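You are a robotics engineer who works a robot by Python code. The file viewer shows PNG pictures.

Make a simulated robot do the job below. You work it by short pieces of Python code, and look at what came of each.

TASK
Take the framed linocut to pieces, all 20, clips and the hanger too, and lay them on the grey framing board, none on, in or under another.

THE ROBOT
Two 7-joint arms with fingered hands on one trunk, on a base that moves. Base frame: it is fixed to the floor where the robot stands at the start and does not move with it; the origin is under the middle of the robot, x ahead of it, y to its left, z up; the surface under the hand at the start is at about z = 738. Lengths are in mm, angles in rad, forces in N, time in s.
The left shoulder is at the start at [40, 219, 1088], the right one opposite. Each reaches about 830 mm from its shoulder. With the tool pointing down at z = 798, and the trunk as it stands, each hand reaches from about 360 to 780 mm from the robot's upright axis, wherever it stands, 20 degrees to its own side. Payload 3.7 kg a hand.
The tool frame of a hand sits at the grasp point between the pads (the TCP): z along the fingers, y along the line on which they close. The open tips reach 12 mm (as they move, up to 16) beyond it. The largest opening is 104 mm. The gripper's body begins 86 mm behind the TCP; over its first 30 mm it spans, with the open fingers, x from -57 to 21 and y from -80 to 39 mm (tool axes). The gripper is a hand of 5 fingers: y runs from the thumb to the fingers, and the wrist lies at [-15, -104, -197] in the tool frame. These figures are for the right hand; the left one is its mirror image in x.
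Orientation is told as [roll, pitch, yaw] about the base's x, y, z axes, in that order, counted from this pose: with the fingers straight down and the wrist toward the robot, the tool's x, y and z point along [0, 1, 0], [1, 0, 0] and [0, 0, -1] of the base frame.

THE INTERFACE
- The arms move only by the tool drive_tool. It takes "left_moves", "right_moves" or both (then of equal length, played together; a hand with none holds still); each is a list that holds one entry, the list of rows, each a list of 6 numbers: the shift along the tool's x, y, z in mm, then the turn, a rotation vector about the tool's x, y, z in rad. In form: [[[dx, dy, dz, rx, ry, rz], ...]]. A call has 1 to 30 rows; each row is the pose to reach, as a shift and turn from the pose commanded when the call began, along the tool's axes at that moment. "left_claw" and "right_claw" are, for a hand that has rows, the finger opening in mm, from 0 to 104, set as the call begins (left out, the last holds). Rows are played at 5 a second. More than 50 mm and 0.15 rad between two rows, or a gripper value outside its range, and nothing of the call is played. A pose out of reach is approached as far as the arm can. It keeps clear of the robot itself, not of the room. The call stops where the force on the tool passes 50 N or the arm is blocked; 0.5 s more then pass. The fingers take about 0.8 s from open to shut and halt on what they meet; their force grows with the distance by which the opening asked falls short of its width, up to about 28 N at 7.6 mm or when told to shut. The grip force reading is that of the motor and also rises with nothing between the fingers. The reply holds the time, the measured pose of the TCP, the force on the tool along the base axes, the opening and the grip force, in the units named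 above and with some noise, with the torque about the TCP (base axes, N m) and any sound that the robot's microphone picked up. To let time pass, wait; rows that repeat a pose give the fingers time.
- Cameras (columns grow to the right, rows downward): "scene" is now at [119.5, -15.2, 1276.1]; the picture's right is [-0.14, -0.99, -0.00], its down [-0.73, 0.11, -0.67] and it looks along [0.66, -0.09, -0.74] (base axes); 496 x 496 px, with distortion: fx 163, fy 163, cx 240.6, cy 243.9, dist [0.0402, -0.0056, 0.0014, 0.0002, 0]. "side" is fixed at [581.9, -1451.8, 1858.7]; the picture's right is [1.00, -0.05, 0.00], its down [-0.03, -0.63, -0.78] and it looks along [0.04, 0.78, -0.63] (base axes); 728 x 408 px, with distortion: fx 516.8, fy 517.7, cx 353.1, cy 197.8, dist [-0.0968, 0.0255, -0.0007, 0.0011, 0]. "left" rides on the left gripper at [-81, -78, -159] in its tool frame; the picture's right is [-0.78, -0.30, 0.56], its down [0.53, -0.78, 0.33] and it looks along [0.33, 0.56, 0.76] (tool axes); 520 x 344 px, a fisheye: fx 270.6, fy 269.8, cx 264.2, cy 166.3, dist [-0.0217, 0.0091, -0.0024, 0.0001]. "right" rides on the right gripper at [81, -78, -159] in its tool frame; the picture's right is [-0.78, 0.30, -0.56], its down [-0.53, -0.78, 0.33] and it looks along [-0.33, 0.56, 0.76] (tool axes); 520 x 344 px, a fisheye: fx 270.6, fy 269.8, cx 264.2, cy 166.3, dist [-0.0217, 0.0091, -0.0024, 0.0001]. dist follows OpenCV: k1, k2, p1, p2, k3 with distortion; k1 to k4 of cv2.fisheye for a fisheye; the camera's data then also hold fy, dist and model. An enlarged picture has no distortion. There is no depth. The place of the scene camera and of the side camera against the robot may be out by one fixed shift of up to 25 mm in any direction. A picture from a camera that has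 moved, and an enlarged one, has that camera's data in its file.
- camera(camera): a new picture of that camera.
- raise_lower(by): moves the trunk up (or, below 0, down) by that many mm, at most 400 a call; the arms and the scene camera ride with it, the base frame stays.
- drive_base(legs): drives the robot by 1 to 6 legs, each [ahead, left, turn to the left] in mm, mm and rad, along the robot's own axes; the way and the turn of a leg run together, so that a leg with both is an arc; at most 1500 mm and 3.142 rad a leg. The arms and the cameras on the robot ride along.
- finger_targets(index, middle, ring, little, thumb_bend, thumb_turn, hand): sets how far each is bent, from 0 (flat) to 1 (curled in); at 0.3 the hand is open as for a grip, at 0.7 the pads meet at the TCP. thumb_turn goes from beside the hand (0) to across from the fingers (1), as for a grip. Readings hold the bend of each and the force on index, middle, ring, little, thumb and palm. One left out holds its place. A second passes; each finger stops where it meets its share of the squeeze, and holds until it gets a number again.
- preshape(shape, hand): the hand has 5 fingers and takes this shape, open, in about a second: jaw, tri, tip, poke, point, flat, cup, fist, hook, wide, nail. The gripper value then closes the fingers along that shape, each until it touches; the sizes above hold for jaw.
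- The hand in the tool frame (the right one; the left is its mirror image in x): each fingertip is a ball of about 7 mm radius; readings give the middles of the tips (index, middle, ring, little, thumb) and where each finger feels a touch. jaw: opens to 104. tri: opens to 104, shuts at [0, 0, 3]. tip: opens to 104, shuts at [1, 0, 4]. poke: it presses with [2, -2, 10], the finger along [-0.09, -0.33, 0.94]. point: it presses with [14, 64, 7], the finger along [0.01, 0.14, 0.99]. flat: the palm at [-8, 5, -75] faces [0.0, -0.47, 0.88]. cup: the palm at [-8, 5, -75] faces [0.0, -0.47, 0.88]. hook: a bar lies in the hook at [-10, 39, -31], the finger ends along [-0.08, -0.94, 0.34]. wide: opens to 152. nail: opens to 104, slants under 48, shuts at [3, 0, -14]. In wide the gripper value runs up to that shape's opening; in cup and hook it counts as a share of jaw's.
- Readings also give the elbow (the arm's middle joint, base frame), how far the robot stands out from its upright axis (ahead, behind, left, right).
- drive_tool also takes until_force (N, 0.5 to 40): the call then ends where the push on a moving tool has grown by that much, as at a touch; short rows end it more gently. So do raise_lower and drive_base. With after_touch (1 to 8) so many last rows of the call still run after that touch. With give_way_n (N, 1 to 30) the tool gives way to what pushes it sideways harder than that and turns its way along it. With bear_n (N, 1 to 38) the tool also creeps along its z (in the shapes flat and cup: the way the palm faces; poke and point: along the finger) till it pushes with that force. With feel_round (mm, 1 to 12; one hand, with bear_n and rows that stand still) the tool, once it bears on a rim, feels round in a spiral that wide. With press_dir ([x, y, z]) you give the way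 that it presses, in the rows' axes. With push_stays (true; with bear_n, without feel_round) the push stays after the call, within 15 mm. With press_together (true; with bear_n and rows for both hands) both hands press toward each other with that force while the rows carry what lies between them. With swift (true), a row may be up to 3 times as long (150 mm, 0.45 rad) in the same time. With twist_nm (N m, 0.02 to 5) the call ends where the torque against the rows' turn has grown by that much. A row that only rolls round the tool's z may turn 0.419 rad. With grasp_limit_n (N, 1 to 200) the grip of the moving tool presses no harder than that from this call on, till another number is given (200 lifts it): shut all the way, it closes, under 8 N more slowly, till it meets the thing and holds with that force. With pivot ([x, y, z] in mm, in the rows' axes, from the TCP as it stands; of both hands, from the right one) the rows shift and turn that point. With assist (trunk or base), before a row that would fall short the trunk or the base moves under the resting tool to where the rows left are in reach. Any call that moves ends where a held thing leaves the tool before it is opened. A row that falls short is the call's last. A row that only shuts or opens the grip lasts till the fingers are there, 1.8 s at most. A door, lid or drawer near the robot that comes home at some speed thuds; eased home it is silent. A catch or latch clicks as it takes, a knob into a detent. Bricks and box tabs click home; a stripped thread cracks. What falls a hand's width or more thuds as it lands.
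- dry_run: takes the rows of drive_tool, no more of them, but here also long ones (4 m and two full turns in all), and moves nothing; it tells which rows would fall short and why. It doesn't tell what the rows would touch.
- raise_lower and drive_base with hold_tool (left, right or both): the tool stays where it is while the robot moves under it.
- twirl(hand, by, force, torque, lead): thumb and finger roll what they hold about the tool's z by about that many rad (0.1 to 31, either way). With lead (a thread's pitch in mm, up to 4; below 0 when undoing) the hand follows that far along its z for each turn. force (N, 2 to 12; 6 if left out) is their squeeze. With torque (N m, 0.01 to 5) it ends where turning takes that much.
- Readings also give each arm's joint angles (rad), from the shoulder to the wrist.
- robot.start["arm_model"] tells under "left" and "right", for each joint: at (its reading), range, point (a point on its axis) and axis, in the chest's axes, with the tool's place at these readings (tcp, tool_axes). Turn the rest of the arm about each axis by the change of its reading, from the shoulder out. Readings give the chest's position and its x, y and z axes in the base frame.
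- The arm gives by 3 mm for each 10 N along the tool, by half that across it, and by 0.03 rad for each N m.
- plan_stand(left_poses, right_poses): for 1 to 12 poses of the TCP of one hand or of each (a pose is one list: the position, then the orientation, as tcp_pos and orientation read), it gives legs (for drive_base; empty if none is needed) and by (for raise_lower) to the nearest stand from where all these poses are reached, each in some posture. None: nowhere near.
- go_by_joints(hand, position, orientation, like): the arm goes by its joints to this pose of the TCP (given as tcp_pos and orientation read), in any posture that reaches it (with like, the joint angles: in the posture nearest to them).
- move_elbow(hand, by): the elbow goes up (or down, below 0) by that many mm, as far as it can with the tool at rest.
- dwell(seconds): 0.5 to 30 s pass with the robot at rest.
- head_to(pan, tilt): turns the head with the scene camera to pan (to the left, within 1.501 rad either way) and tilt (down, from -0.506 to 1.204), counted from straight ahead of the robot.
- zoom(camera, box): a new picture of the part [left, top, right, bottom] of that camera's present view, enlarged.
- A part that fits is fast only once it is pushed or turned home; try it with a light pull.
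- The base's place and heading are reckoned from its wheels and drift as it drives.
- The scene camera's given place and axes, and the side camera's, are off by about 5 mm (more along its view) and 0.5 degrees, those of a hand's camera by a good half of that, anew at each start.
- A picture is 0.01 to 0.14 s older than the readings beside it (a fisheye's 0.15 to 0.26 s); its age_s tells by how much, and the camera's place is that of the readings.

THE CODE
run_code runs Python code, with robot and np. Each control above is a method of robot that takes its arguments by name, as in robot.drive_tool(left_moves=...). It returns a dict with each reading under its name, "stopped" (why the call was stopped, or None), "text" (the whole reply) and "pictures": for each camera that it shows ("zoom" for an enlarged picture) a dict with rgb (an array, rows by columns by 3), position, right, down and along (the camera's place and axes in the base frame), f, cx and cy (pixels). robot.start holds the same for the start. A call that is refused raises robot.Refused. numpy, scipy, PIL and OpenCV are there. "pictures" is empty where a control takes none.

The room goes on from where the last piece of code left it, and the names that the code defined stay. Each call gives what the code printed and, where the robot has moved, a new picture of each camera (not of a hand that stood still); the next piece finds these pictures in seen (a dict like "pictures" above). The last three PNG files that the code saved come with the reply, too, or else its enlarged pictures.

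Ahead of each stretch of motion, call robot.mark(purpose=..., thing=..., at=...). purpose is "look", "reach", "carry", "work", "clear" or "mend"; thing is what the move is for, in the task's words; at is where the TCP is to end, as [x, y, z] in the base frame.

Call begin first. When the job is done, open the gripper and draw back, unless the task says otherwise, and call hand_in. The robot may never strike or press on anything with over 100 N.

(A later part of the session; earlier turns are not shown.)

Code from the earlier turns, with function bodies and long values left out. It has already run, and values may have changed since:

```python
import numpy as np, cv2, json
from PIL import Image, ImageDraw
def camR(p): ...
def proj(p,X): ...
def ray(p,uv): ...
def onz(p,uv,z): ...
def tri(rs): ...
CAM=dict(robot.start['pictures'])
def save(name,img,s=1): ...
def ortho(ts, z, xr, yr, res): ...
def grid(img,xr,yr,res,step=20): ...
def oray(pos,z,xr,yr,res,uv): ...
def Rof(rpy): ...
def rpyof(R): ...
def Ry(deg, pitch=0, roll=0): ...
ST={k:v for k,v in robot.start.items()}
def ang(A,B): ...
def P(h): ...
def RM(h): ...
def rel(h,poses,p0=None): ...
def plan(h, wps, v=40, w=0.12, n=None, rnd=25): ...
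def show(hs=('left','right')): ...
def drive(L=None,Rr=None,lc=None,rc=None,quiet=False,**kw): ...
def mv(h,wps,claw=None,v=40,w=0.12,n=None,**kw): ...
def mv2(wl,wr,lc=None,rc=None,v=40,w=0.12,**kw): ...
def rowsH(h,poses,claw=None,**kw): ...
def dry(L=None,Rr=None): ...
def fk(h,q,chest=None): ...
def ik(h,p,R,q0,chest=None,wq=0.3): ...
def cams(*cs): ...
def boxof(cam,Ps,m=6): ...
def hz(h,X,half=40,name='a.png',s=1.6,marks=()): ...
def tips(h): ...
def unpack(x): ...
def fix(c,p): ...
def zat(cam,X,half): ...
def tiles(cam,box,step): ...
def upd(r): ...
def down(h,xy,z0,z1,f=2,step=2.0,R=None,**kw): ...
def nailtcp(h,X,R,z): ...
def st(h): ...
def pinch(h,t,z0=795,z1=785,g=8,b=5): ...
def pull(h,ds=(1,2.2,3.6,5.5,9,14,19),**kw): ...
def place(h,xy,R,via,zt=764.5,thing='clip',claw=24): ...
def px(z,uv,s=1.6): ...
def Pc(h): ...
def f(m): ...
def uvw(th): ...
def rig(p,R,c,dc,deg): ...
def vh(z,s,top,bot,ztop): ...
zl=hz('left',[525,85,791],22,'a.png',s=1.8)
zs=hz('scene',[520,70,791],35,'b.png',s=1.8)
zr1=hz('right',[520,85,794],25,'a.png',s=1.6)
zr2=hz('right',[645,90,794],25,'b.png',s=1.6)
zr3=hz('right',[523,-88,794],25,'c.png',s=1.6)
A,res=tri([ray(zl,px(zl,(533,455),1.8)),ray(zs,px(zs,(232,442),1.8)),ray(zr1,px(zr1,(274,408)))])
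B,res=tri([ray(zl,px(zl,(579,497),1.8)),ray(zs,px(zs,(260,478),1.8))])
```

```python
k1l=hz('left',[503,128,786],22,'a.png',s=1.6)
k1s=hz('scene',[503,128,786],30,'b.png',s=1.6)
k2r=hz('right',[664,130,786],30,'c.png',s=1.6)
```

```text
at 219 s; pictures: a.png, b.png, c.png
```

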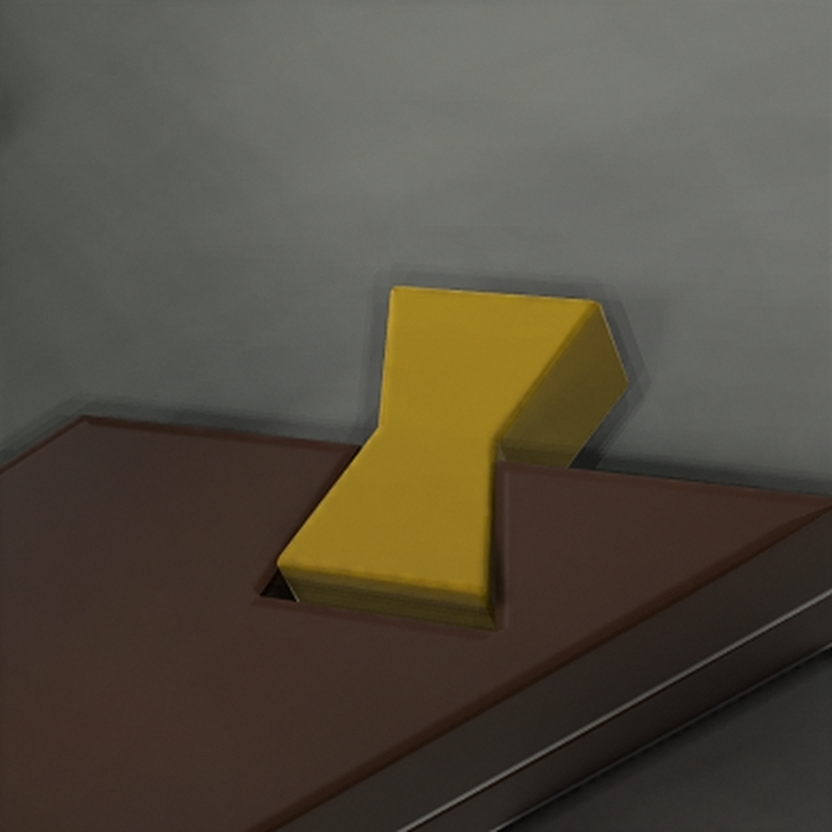

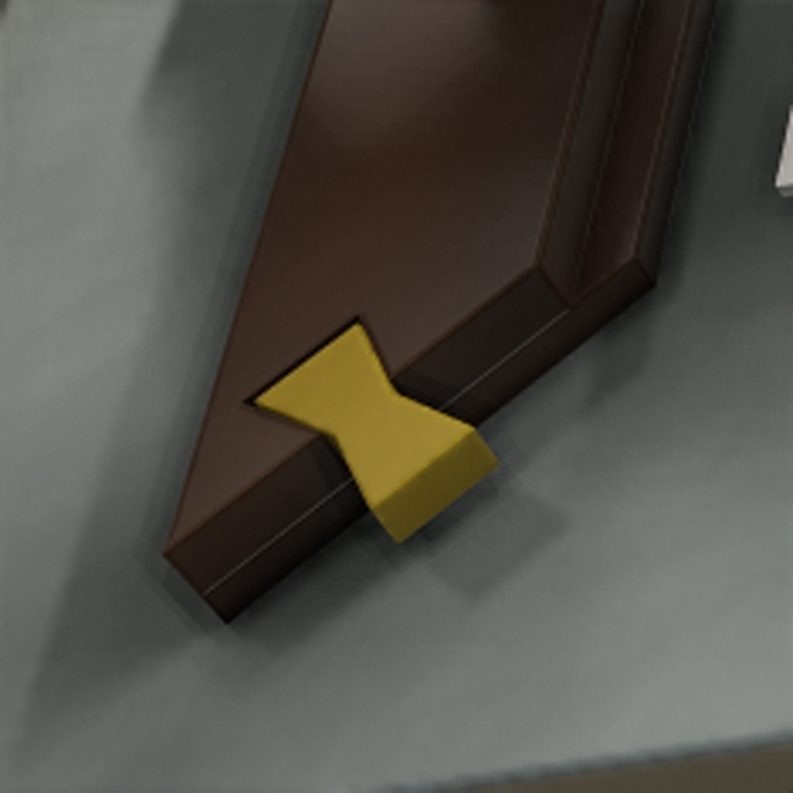

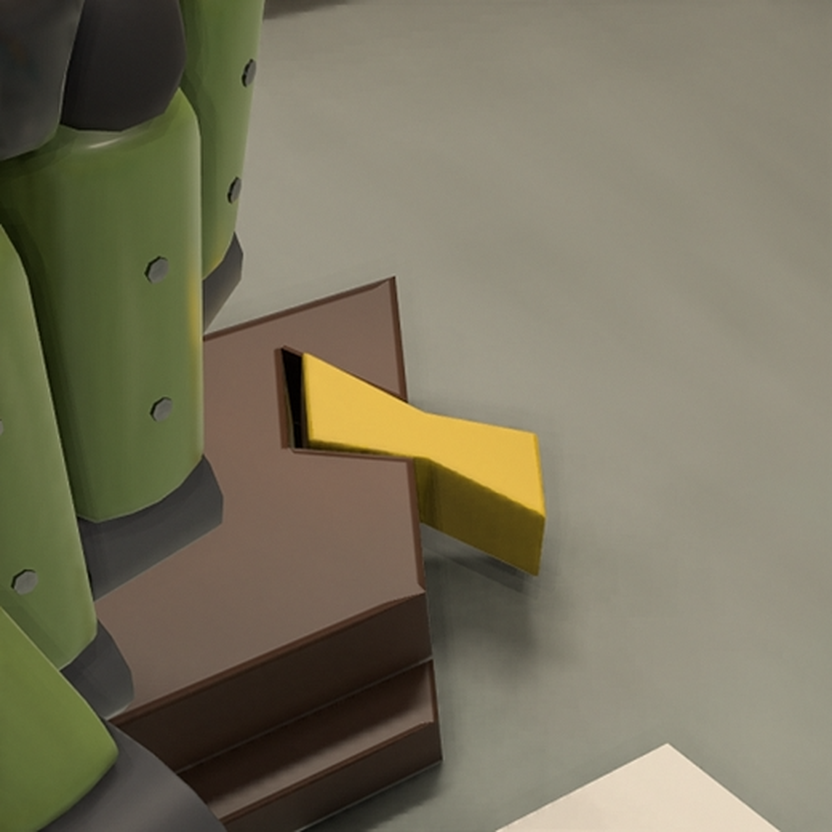

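```python
k2s=hz('scene',[664,130,786],30,'b.png',s=1.6)
pairs={'out_in':((393,287),(474,428)),'out_out':((598,302),(372,510)),'w_in':((380,429),(396,393)),'w_out':((494,441),(334,436)),'p_in':((279,564),(361,325)),'p_out':((485,590),(256,402)),'out_out_bot':((628,380),(400,543)),'rail_in':((85,418),(540,265)),'rail_tip':((836,500),(166,554))}
K1={}
for k,(a,b) in pairs.items():
    X,res=tri([ray(k1l,px(k1l,a)),ray(k1s,px(k1s,b))]); K1[k]=X; print(k,X.round(1),np.round(res,2))
for k,a in {'tip':(395,277),'in':(423,594),'p_out':(303,353),'p_in':(309,444),'w_out':(425,413),'w_in':(417,457),'o_out':(537,434),'o_in':(545,515)}.items():
    print(k,[onz(k2r,px(k2r,a),zz).round(1) for zz in (785.5,786.5,788)])
```

```text
out_in [498.  119.3 785.3] [0.07 0.07]
out_out [489.1 127.8 785.1] [0.17 0.17]
w_in [503.1 128.3 786.2] [0.04 0.04]
w_out [498.1 133.3 786.7] [0.13 0.13]
p_in [511.9 133.6 787.4] [0.07 0.07]
p_out [502.9 142.1 787.9] [0.13 0.13]
out_out_bot [489.8 128.5 777. ] [0.08 0.08]
rail_in [517.9 116.4 786.6] [0.07 0.07]
rail_tip [485.5 147.1 786.7] [0.28 0.28]
tip [array([678.1, 153.3, 785.5]), array([677.3, 152.4, 786.5]), array([676., 151., 788.])]
in [array([646.7, 120.4, 785.5]), array([645.9, 119.6, 786.5]), array([644.9, 118.5, 788. ])]
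p_out [array([661.3, 148.1, 785.5]), array([660.5, 147.2, 786.5]), array([659.3, 145.8, 788. ])]
p_in [array([652.4, 138.8, 785.5]), array([651.6, 138. , 786.5]), array([650.5, 136.7, 788. ])]
w_out [array([665.9, 138.2, 785.5]), array([665.1, 137.3, 786.5]), array([663.8, 136. , 788. ])]
w_in [array([660.4, 134. , 785.5]), array([659.6, 133.1, 786.5]), array([658.4, 131.9, 788. ])]
o_out [array([674.1, 132.1, 785.5]), array([673.2, 131.3, 786.5]), array([672. , 130.1, 788. ])]
o_in [array([665.8, 123.6, 785.5]), array([665. , 122.8, 786.5]), array([663.8, 121.6, 788. ])]
at 219 s; pictures: b.png
```

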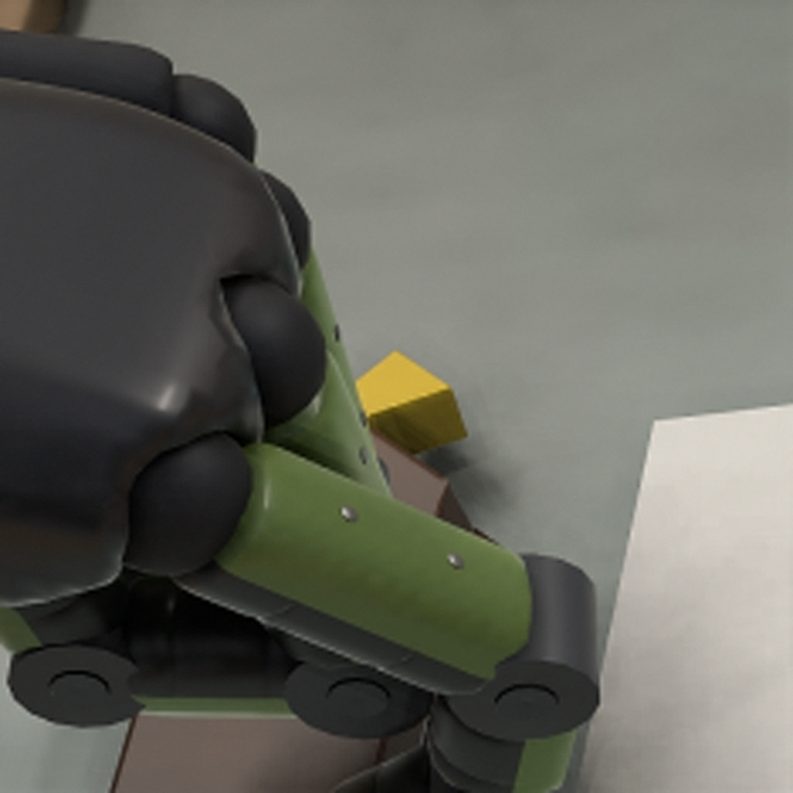

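```python
p=P('left'); robot.mark(purpose='clear',thing='left frame rail',at=[583,132,800])
r=rowsH('left',[([583,131.5,777.8],None)]*2+[([583,132,782],None),([582,132,795],None)],claw=33,quiet=True)
w1=(K1['w_in']+K1['w_out'])/2; e1=(K1['out_in']+K1['out_out'])/2; d=(e1-w1)[:2]; d/=np.linalg.norm(d); g1=w1[:2]+d*8; print(g1,d)
Rk=Ry(-43.7); t1=nailtcp('left',g1,Rk,790)
robot.mark(purpose='reach',thing='corner key',at=[t1[0],t1[1],771.7])
r=mv('left',[([560,131,803],Ry(-78,pitch=-3)),(t1+[4,0,8],Ry(-46)),(t1,Rk)],claw=22,v=30)
print(ST['left_fingertips']); print(tips('left').round(1))
kz=hz('left',[g1[0],g1[1],790],35,'a.png',s=1.6,marks=[K1['out_in'],K1['out_out'],tips('left')[0],tips('left')[4]])
ks=hz('scene',[g1[0],g1[1],790],45,'b.png',s=1.6,marks=[K1['out_in'],K1['out_out'],tips('left')[0],tips('left')[4]])
```

```text
[495.01 125.07] [-0.7  -0.72]
t 222.9 stopped None ["left joints allow a turn about the tool's z of: [3.316, -2.443]"]
  left p [496.4 126.9 789.6] rpy° [  0.5   0.  -43.4] F [0.4, 0.0, 0.3] open 21.4 grip 0.0 ff [0.0, 0.0, 0.0, 0.0, 0.0, 0.1]
[[-1.8, 18.0, -13.4], [7.9, -2.6, -47.3], [24.7, -7.3, -55.8], [36.4, -8.5, -60.8], [-1.2, -18.8, -15.5]]
[[508.2 113.1 803. ]
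 [499.6 134.1 837. ]
 [507.7 149.5 845.6]
 [514.8 158.8 850.7]
 [481.8 138.8 805.1]]
at 223 s; pictures: scene, left, side, a.png, b.png
```

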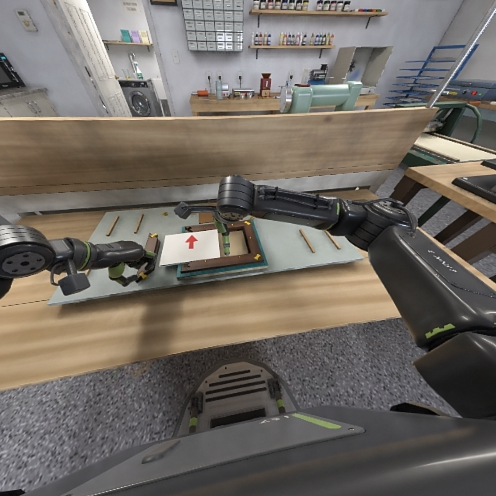

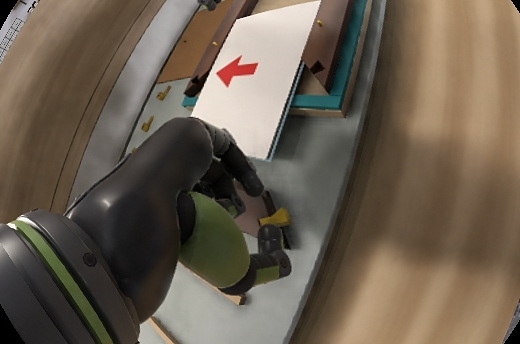

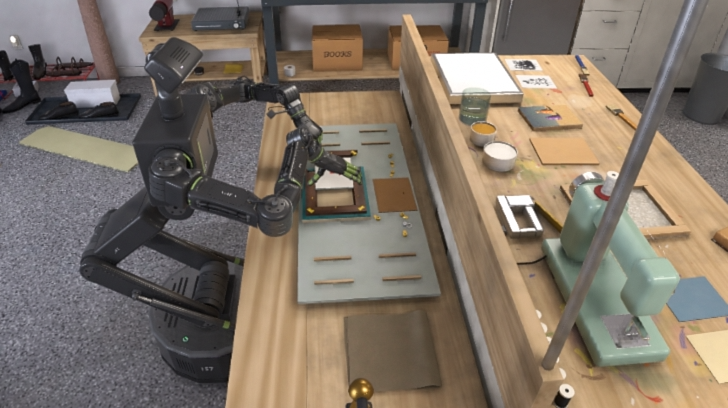

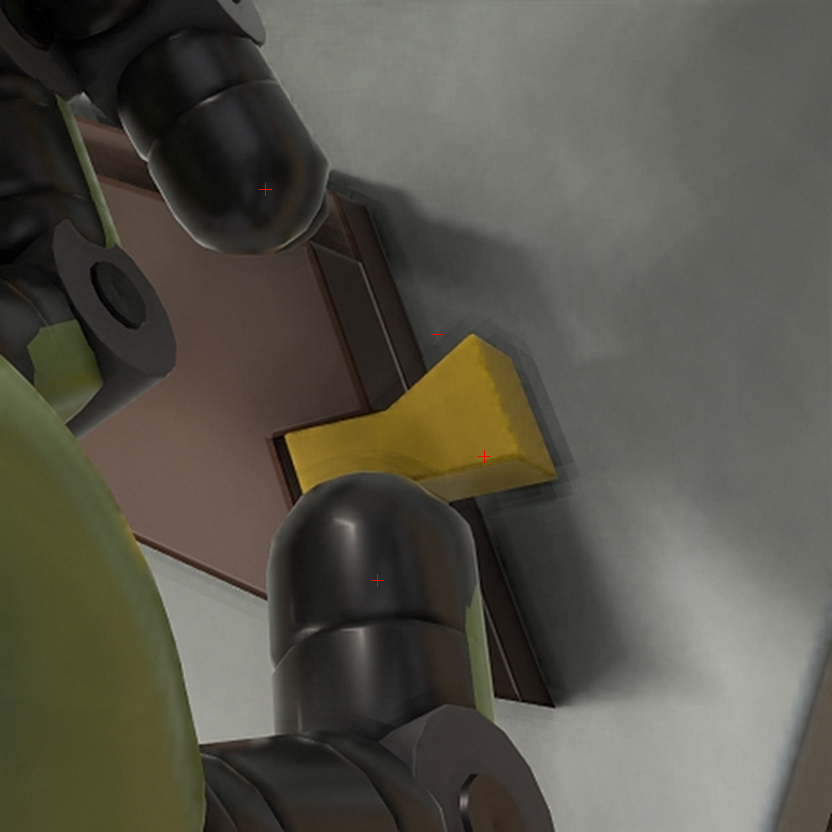

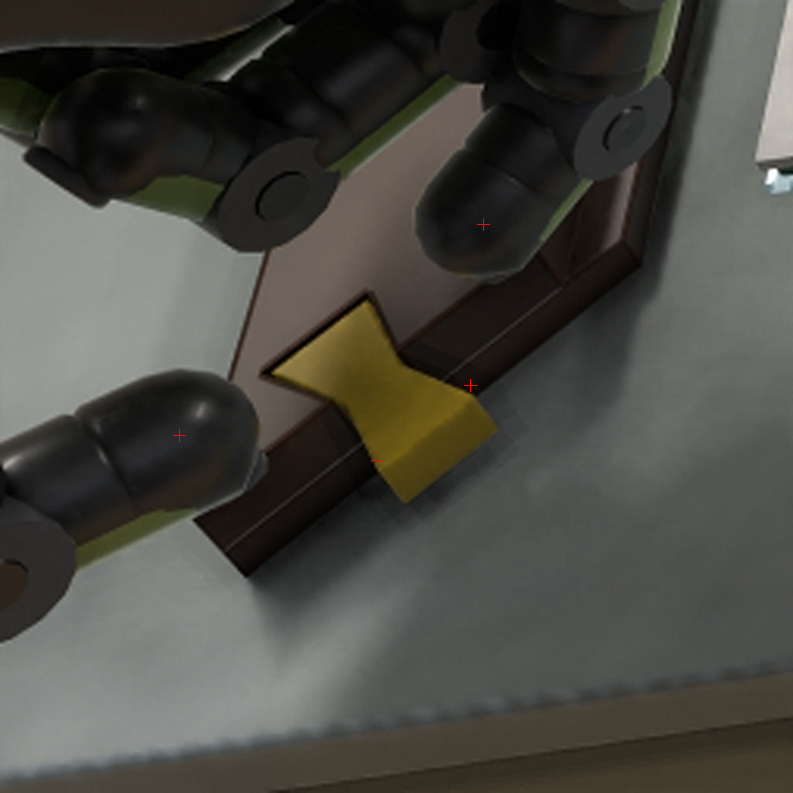

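```python
a,ra=tri([ray(kz,px(kz,(473,335))),ray(ks,px(ks,(472,394)))]); b,rb=tri([ray(kz,px(kz,(521,455))),ray(ks,px(ks,(386,472)))]); w,rw=tri([ray(kz,px(kz,(386,411))),ray(ks,px(ks,(402,364)))])
print(a,ra,b,rb,w,rw)
print(onz(kz,px(kz,(473,335)),785.2),onz(kz,px(kz,(521,455)),785.2),onz(ks,px(ks,(472,394)),785.2),onz(ks,px(ks,(386,472)),785.2))
```

```text
[495.14 118.26 785.97] [0.9672628949163314, 0.9672628949163511] [486.65 126.4  784.87] [0.7070703431157825, 0.7070703431157237] [500.68 127.37 786.13] [0.7568706630906431, 0.7568706630904598]
[494.49 118.3  785.2 ] [485.63 126.45 785.2 ] [496.85 118.93 785.2 ] [487.28 126.34 785.2 ]
at 223 s; pictures: none, as the robot has not moved
```

```python
t=[494.1,125.2]
robot.mark(purpose='reach',thing='corner key',at=[t[0],t[1],771.5])
r=down('left',t,779,771.5,f=2,step=2.5,quiet=True); show('left'); print(r['stopped'])
if not r['stopped']:
    r=rowsH('left',[([t[0],t[1],771.5],None)]*3,claw=0,grasp_limit_n=8); st('left')
    robot.mark(purpose='work',thing='corner key',at=[t[0],t[1],792])
    r=rowsH('left',[([t[0],t[1],771.5+d],None) for d in (1.5,3.5,6,9,13,18,21,21)]); st('left')
kz=hz('left',[497,128,795],35,'a.png',s=1.6)
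ks=hz('scene',[497,128,795],45,'b.png',s=1.6)
```

```text
left p [495.6 125.  772.4] rpy° [  0.6   0.  -43.5] F [0.4, 0.4, -0.4] open 21.4 grip 0.0 ff [0.0, 0.0, 0.0, 0.0, 0.0, 0.1]
None
t 225.5 stopped None ["left joints allow a turn about the tool's z of: [3.316, -2.443]"]
  left p [493.5 125.  770.6] rpy° [  0.6   0.  -43.5] F [0.5, 0.0, -0.3] open 9.5 grip 7.6 ff [2.8, 0.0, 0.0, 0.1, 2.7, 0.0]
  tips [-3.3, 8.8, -14.0] [-2.6, -14.1, -16.5] z [784.57 787.07] touch [[-2.8, 4.2, -13.2], None, None, None, [-2.3, -9.1, -15.4]] mean [0.09, 0.06, -0.03]
t 227.3 stopped None ["left joints allow a turn about the tool's z of: [3.316, -2.443]"]
  left p [495.  126.  792.4] rpy° [  0.6   0.  -43.5] F [0.0, 0.6, 0.1] open 6.7 grip 8.1 ff [7.6, 0.0, 0.0, 0.0, 7.6, 0.0]
  tips [-3.0, 10.3, -12.5] [-3.2, -12.9, -14.9] z [804.87 807.27] touch [[-3.0, 5.5, -10.9], None, None, None, [-2.1, -7.8, -12.3]] mean None
at 227 s; pictures: scene, left, side, a.png, b.png
```

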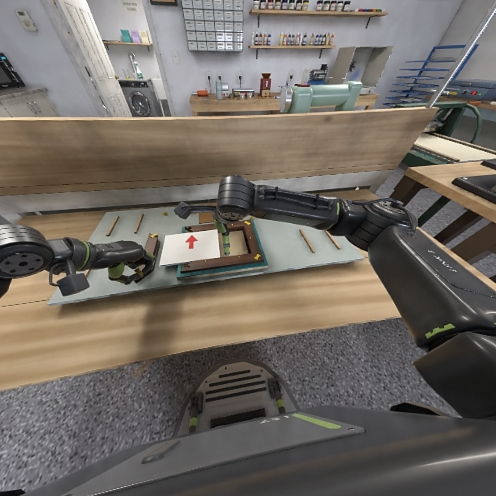

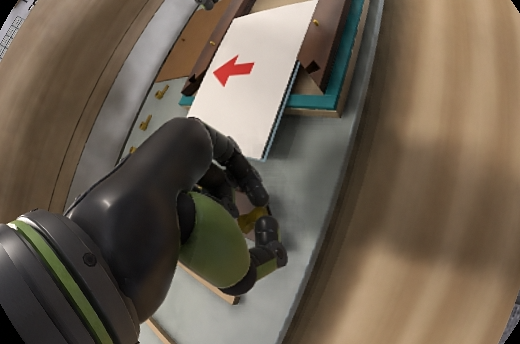

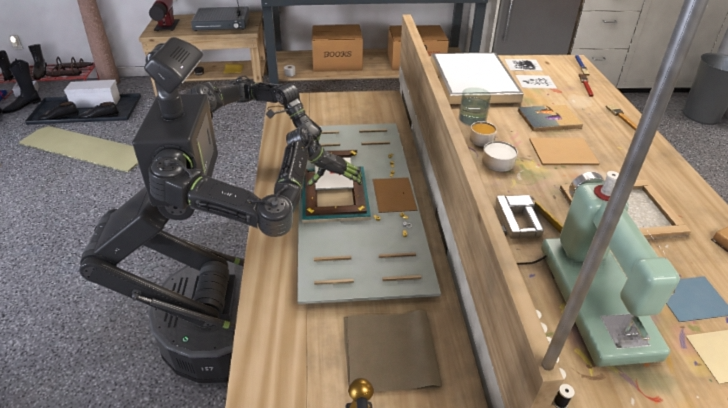

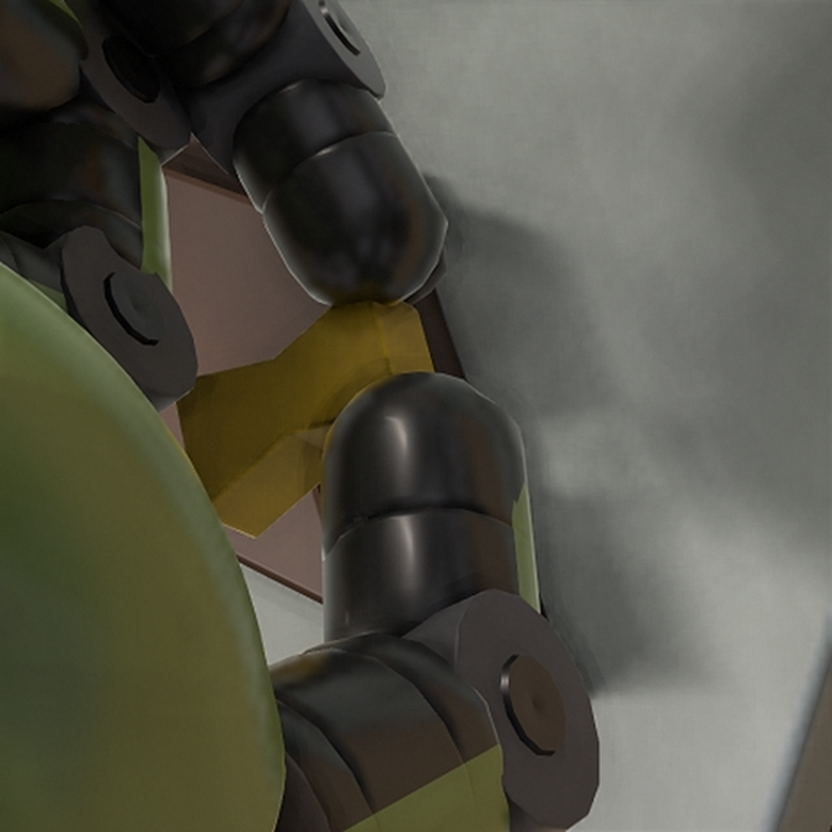

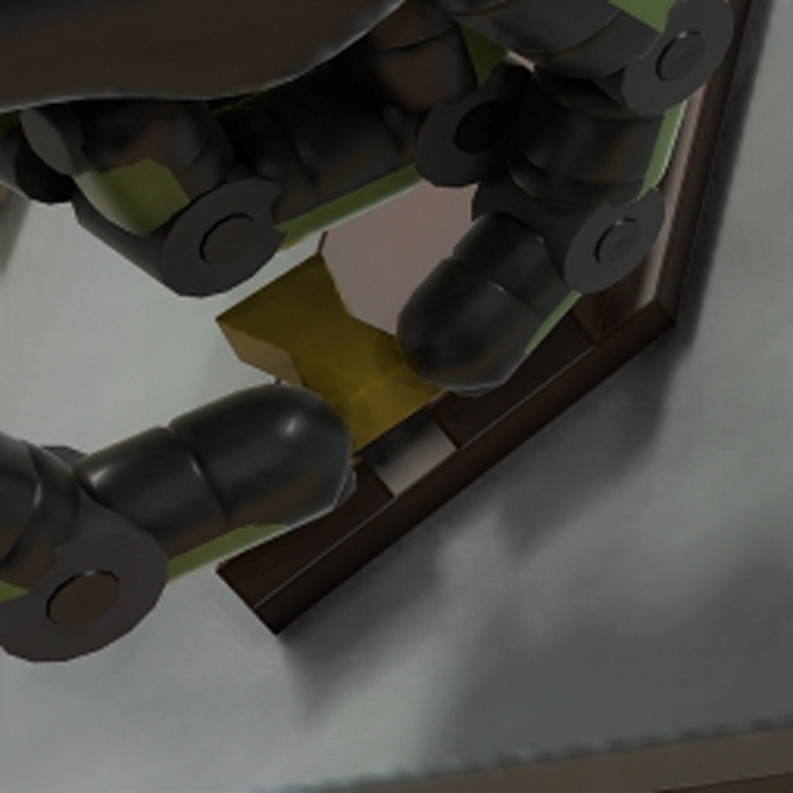

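```python
ok=place('left',[742,78],None,[([520,124,806],None),([700,90,802],None)],zt=766.5,thing='corner key',claw=22); print(ok)
show('left')
kz=hz('left',[745,82,778],45,'a.png',s=1.6)
```

```text
left p [743.5  78.2 779.7] rpy° [  0.5  -0.1 -43.6] F [-0.4, -1.0, 0.0] open 7.2 grip 7.7 ff [8.1, 0.0, 0.0, 0.0, 8.0, 0.1]
  left p [741.8  77.2 765.4] rpy° [  0.5   0.1 -43.4] F [-0.4, 0.6, 0.2] open 7.2 grip 7.6 ff [8.1, 0.1, 0.0, 0.0, 8.1, 0.0]
True
  left p [736.7  77.5 801.5] rpy° [  0.6   0.1 -43.4] F [0.4, -0.1, 0.4] open 22.9 grip 0.0 ff [0.0, 0.1, 0.1, 0.0, 0.0, 0.0]
at 234 s; pictures: scene, left, side, a.png
```

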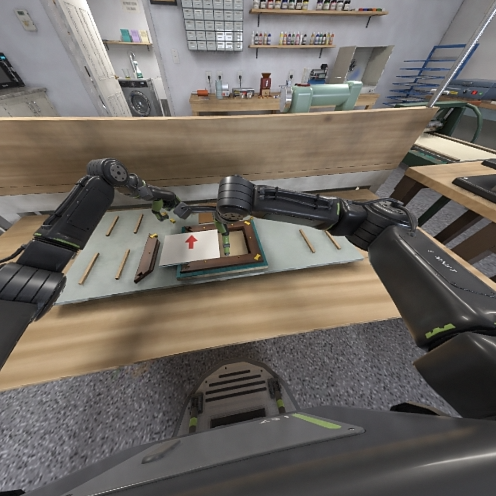

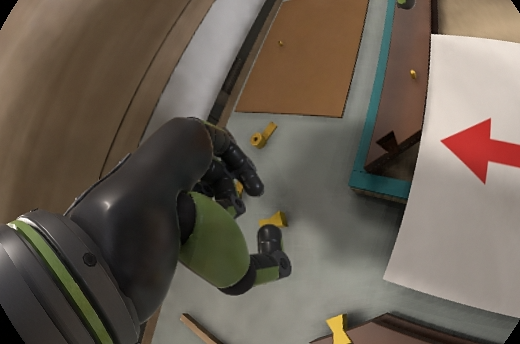

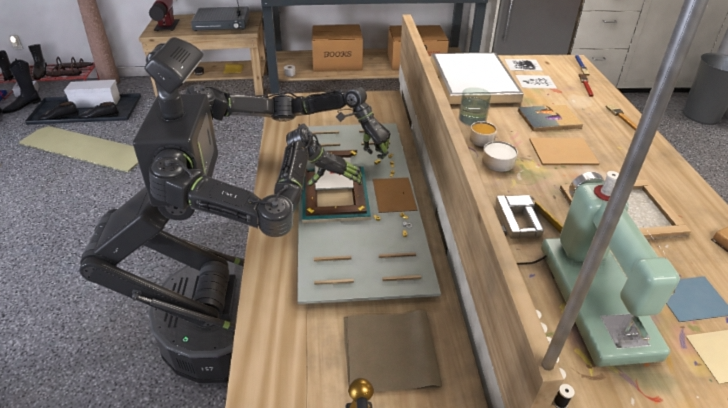

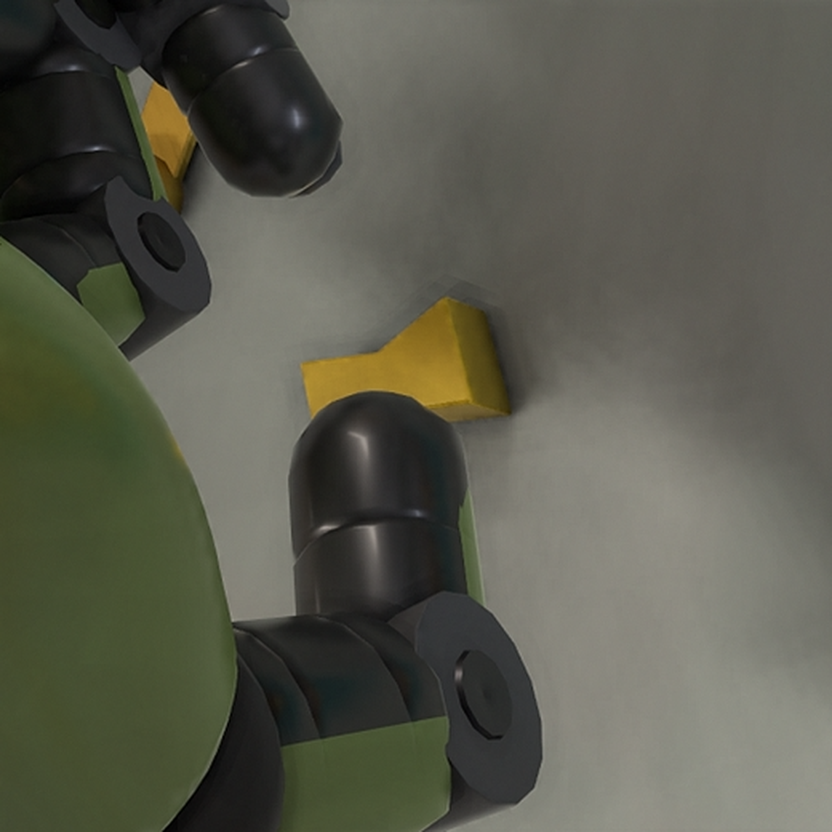

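```python
robot.mark(purpose='reach',thing='top sheet (left hand) and right frame rail (right hand)',at=[585,24,812])
upd(robot.preshape(shape='nail',hand='right'))
RW=Ry(1.3)
print(dry(L=[([585,26,822],RW)],Rr=[([590,-201.5,808],Ry(91.3))]))
r=mv2([([690,62,826],Ry(-28)),([585,26,822],RW)],[([589,-175,826],Ry(65)),([590,-201.5,808],Ry(91.3))],lc=60,rc=44,v=35,w=0.13)
upd(robot.preshape(shape='wide',hand='left'))
r=rowsH('left',[([585,25,817],None),([585,24.5,808],None),([585,24.5,803],None),([585,24.5,803],None)],claw=137)
print(ST['left_fingertips']); print(tips('left').round(1)); print(ST['right_fingertips']); print(tips('right').round(1))
```

```text
every row is in reach
left fingertips at the last pose, as now bent (base frame): [[604.0, 24.0, 835.0], [581.0, 35.0, 868.0], [577.0, 51.0, 876.0], [575.0, 62.0, 883.0], [566.0, 24.0, 835.0]]
right fingertips at the last pose, as now bent (base frame): [[588.0, -142.0, 806.0], [598.0, -204.0, 851.0], [615.0, -208.0, 858.0], [626.0, -210.0, 864.0], [590.0, -261.0, 806.0]]
t 238.4 stopped None ["left joints allow a turn about the tool's z of: [3.84, -2.269]", "right joints allow a turn about the tool's z of: [3.665, -2.094]"]
  left p [584.1  27.5 819.9] rpy° [ 0.8 -0.4  1.4] F [0.2, 0.7, -0.8] open 59.5 grip 0.1 ff [0.0, 0.0, 0.0, 0.1, 0.0, 0.0]
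  right p [ 588.7 -202.3  807.6] rpy° [ 0.3 -0.3 91.1] F [0.7, 1.4, -0.1] open 43.8 grip 0.1 ff [0.0, 0.0, 0.0, 0.0, 0.1, 0.0]
t 240.6 stopped None ["left joints allow a turn about the tool's z of: [3.84, -1.92]"]
  left p [586.7  24.  804.5] rpy° [ 0.8 -0.4  1.4] F [-0.4, 0.1, -0.5] open 136.4 grip 0.0 ff [0.0, 0.1, 0.0, 0.1, 0.1, 0.0]
[[-5.6, 74.1, -8.2], [11.2, 75.0, -6.7], [26.2, 76.3, -10.6], [43.3, 69.1, -28.1], [0.1, -74.9, -7.2]]
[[660.9  20.1 813.1]
 [661.3  37.  811.9]
 [662.2  51.9 816. ]
 [654.5  68.6 833.7]
 [511.8  22.1 811.2]]
[[1.0, 29.3, -14.1], [-8.4, -3.2, -47.6], [-24.8, -6.4, -55.0], [-37.6, -7.8, -61.6], [0.8, -30.7, -15.0]]
[[ 587.3 -173.1  821.9]
 [ 597.5 -205.6  855.1]
 [ 614.1 -208.5  862.4]
 [ 626.9 -209.7  868.9]
 [ 588.7 -233.1  822.5]]
at 241 s; pictures: scene, right, left, side
```

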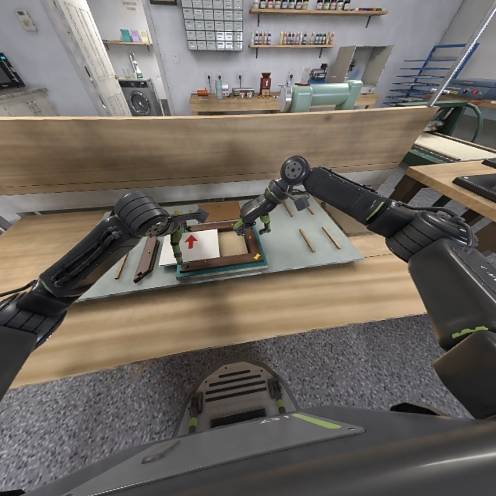

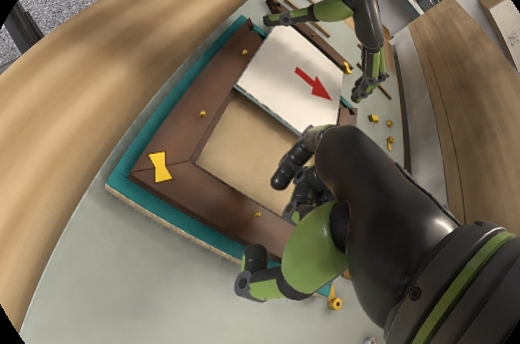

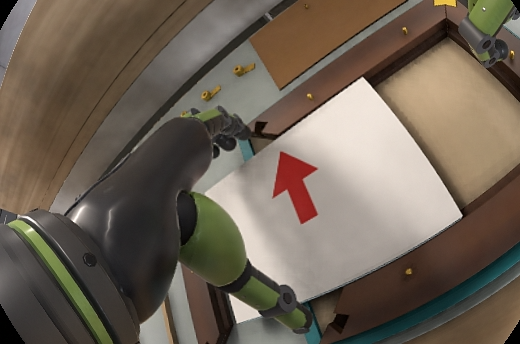

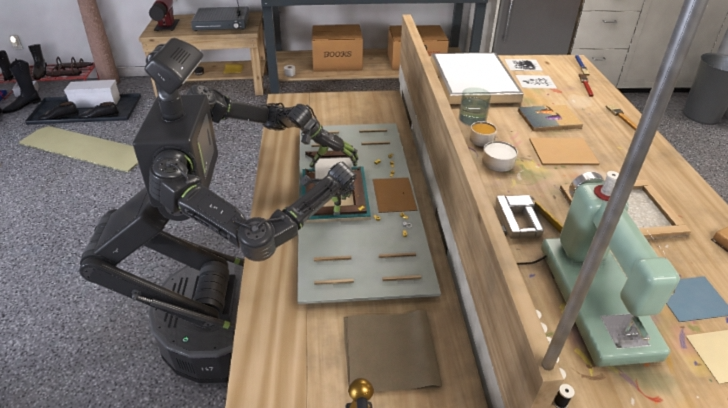

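```python
e1=hz('right',[528,-88,795],20,'a.png',s=1.6)
e2=hz('left',[525,-89,797],20,'b.png',s=1.6)
e3=hz('right',[590,-88,795],75,'c.png',s=1.8)
```

```text
at 241 s; pictures: a.png, b.png, c.png
```

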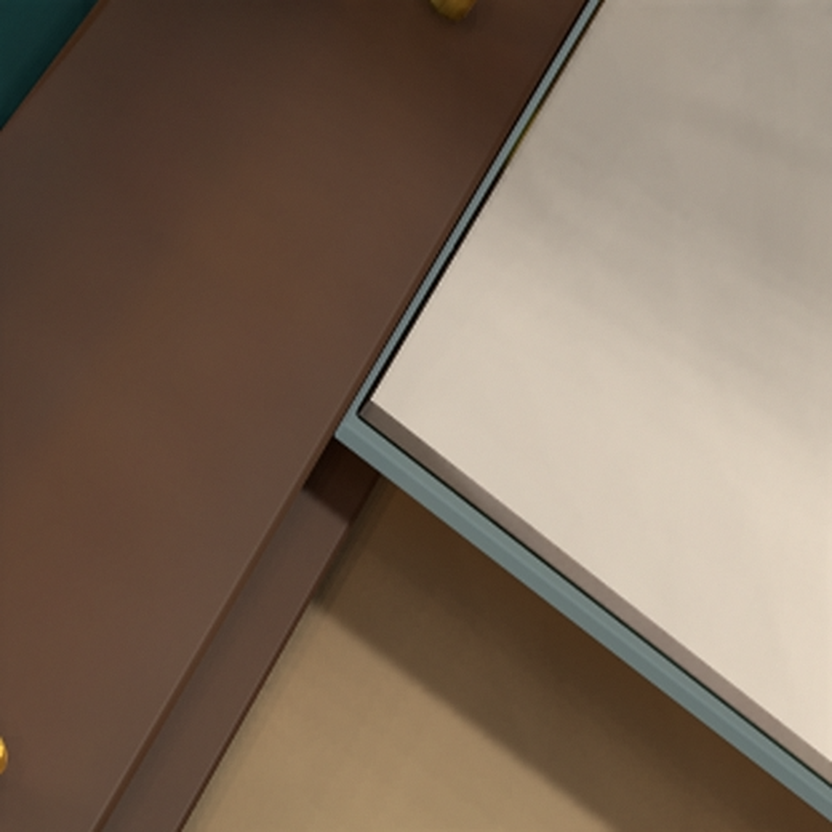

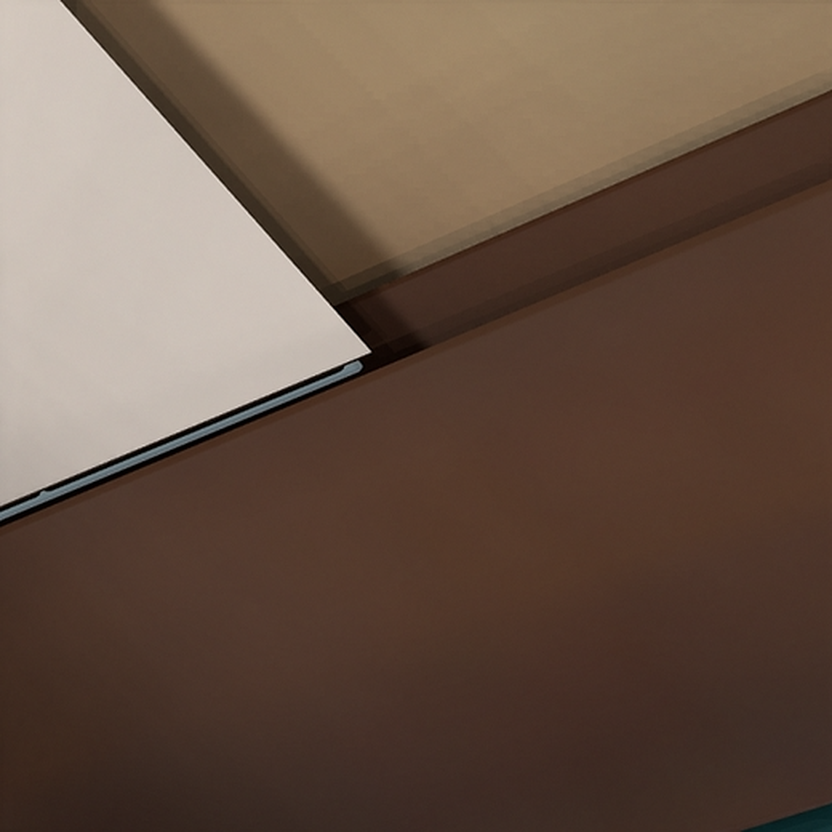

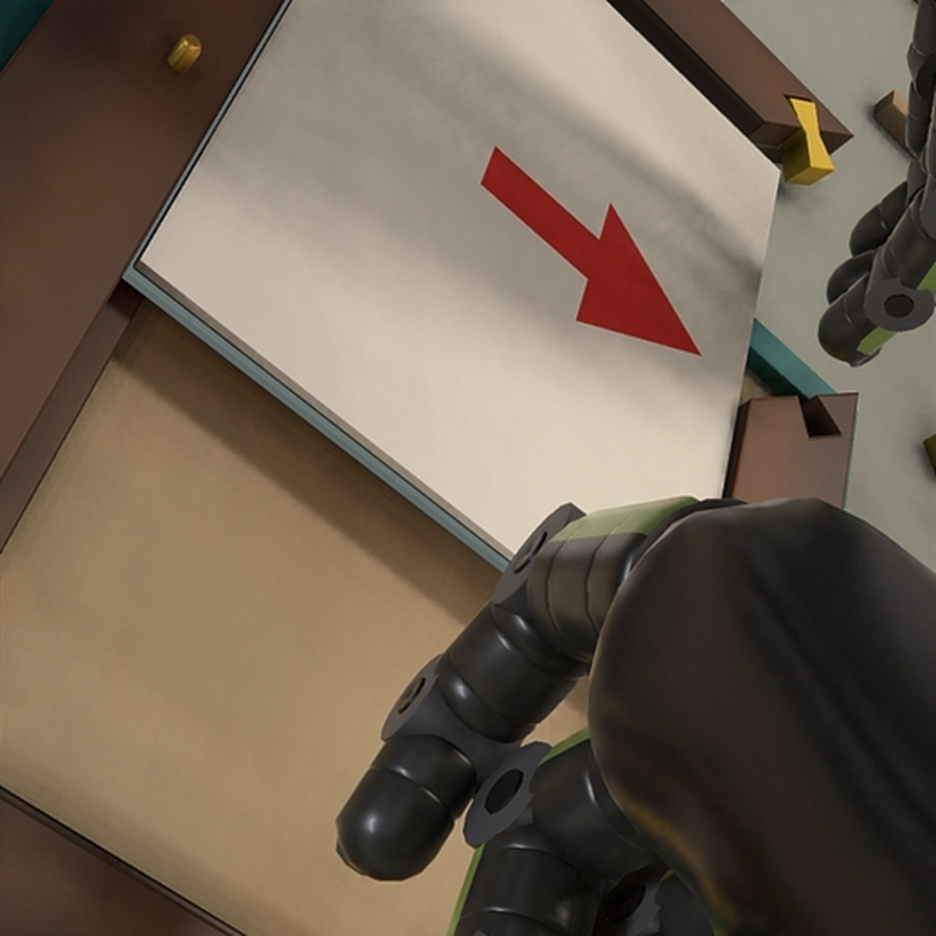

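```python
C,res=tri([ray(e1,px(e1,(371,400))),ray(e2,px(e2,(371,352))),ray(zr3,px(zr3,(475,356)))]); print(C,res)
def vert(z,uv,X,s=1.6):
    o,d=ray(z,px(z,uv,s)); t=((X[:2]-o[:2])@d[:2])/(d[:2]@d[:2]); return (o+d*t).round(2)
for uv in [(371,400),(360,413),(356,416),(343,424),(335,436)]: print(uv,vert(e1,uv,C))
print('left end')
for uv in [(533,455),(546,472),(572,483),(579,497)]: print(uv,vert(zl,uv,A,1.8))
for uv in [(232,442),(240,448),(254,458),(260,478)]: print(uv,vert(zs,uv,A,1.8))
print(ST['left_bend'])
f1=hz('left',[655,20,800],40,'a.png',s=1.6,marks=list(tips('left')[:3]))
f2=hz('left',[515,20,800],40,'b.png',s=1.6,marks=[tips('left')[4]])
f3=hz('side',[585,24,810],110,'c.png',s=1.4)
```

```text
[524.6  -89.9  795.86] [1.2036270278561454, 2.0871580841892072, 1.4214607511419168]
(371, 400) [523.4  -89.81 795.91]
(360, 413) [523.38 -89.81 794.1 ]
(356, 416) [523.28 -89.8  793.58]
(343, 424) [522.89 -89.78 792.01]
(335, 436) [523.   -89.78 790.46]
left end
(533, 455) [519.63  89.03 792.38]
(546, 472) [519.66  89.04 790.57]
(572, 483) [518.83  88.94 788.4 ]
(579, 497) [519.03  88.97 787.07]
(232, 442) [520.26  89.03 793.38]
(240, 448) [520.43  88.76 792.04]
(254, 458) [520.75  88.27 789.74]
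(260, 478) [520.48  88.7  786.68]
[0.21, 0.21, 0.18, 0.12, 0.0, 1.0]
at 241 s; pictures: a.png, b.png, c.png
```

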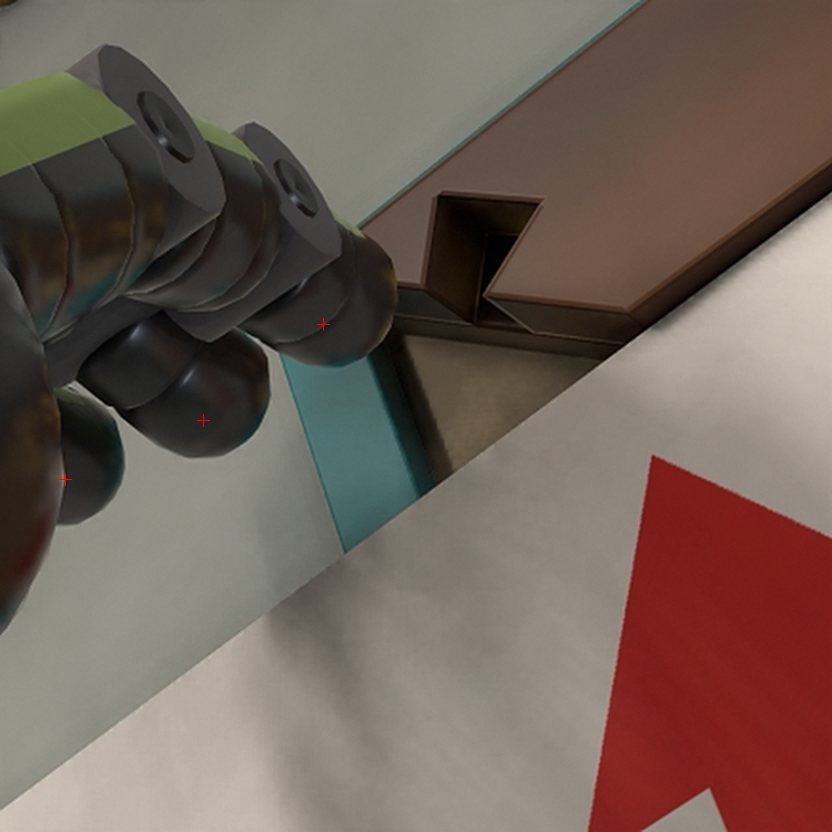

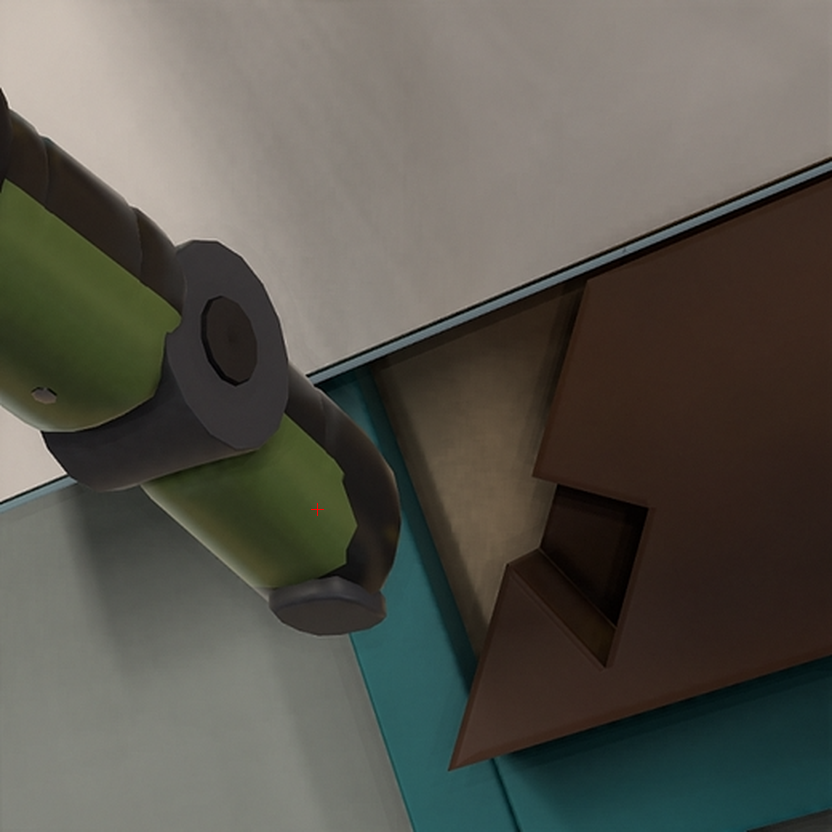

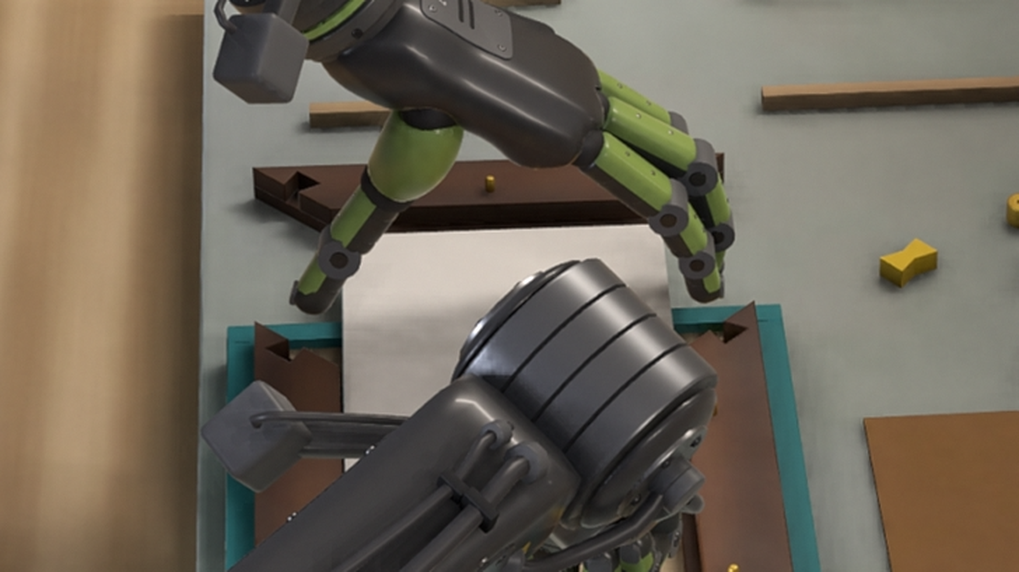

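```python
RW=Ry(1.3,roll=5.2,pitch=0.4)
robot.mark(purpose='reach',thing='white top sheet',at=[585,25,791])
r=rowsH('left',[([585,24.8,799],Ry(1.3,roll=2.6)),([585,25,794.5],RW)]+[([585,25,z_],RW) for z_ in (792,790.5,789.5,788.5,787.5,786.5)],claw=135,until_force=1.2)
st('left'); print(ST['left_fingertips']); print(tips('left').round(1))
```

```text
t 242.8 stopped stopped in row 8 (left hand): the force on the tool changed by as much as was asked; the commanded pose now lies on the row's line, as far along as the tool got ["left joints allow a turn about the tool's z of: [3.84, -1.92]", "stopped in row 8 (left hand): the force on the tool changed by as much as was asked; the commanded pose now lies on the row's line, as far along as the tool got"]
  left p [584.2  24.9 789.7] rpy° [5.8 0.  1.4] F [-0.8, -1.1, 0.1] open 134.6 grip 0.0 ff [0.1, 0.8, 0.0, 0.0, 0.0, 0.0]
  tips [-5.7, 74.0, -7.2] [2.4, -73.8, -5.9] z [796.28 795.81] touch [None, [7.2, 77.8, 2.2], None, None, None] mean None
[[-5.7, 74.0, -7.2], [11.5, 74.9, -5.9], [27.1, 75.3, -9.9], [43.6, 70.7, -30.7], [2.4, -73.8, -5.9]]
[[658.3  20.3 796.3]
 [658.8  37.5 796.7]
 [658.9  52.7 802.3]
 [653.9  66.8 824.7]
 [510.4  24.9 795.8]]
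at 243 s; pictures: scene, left, side
```

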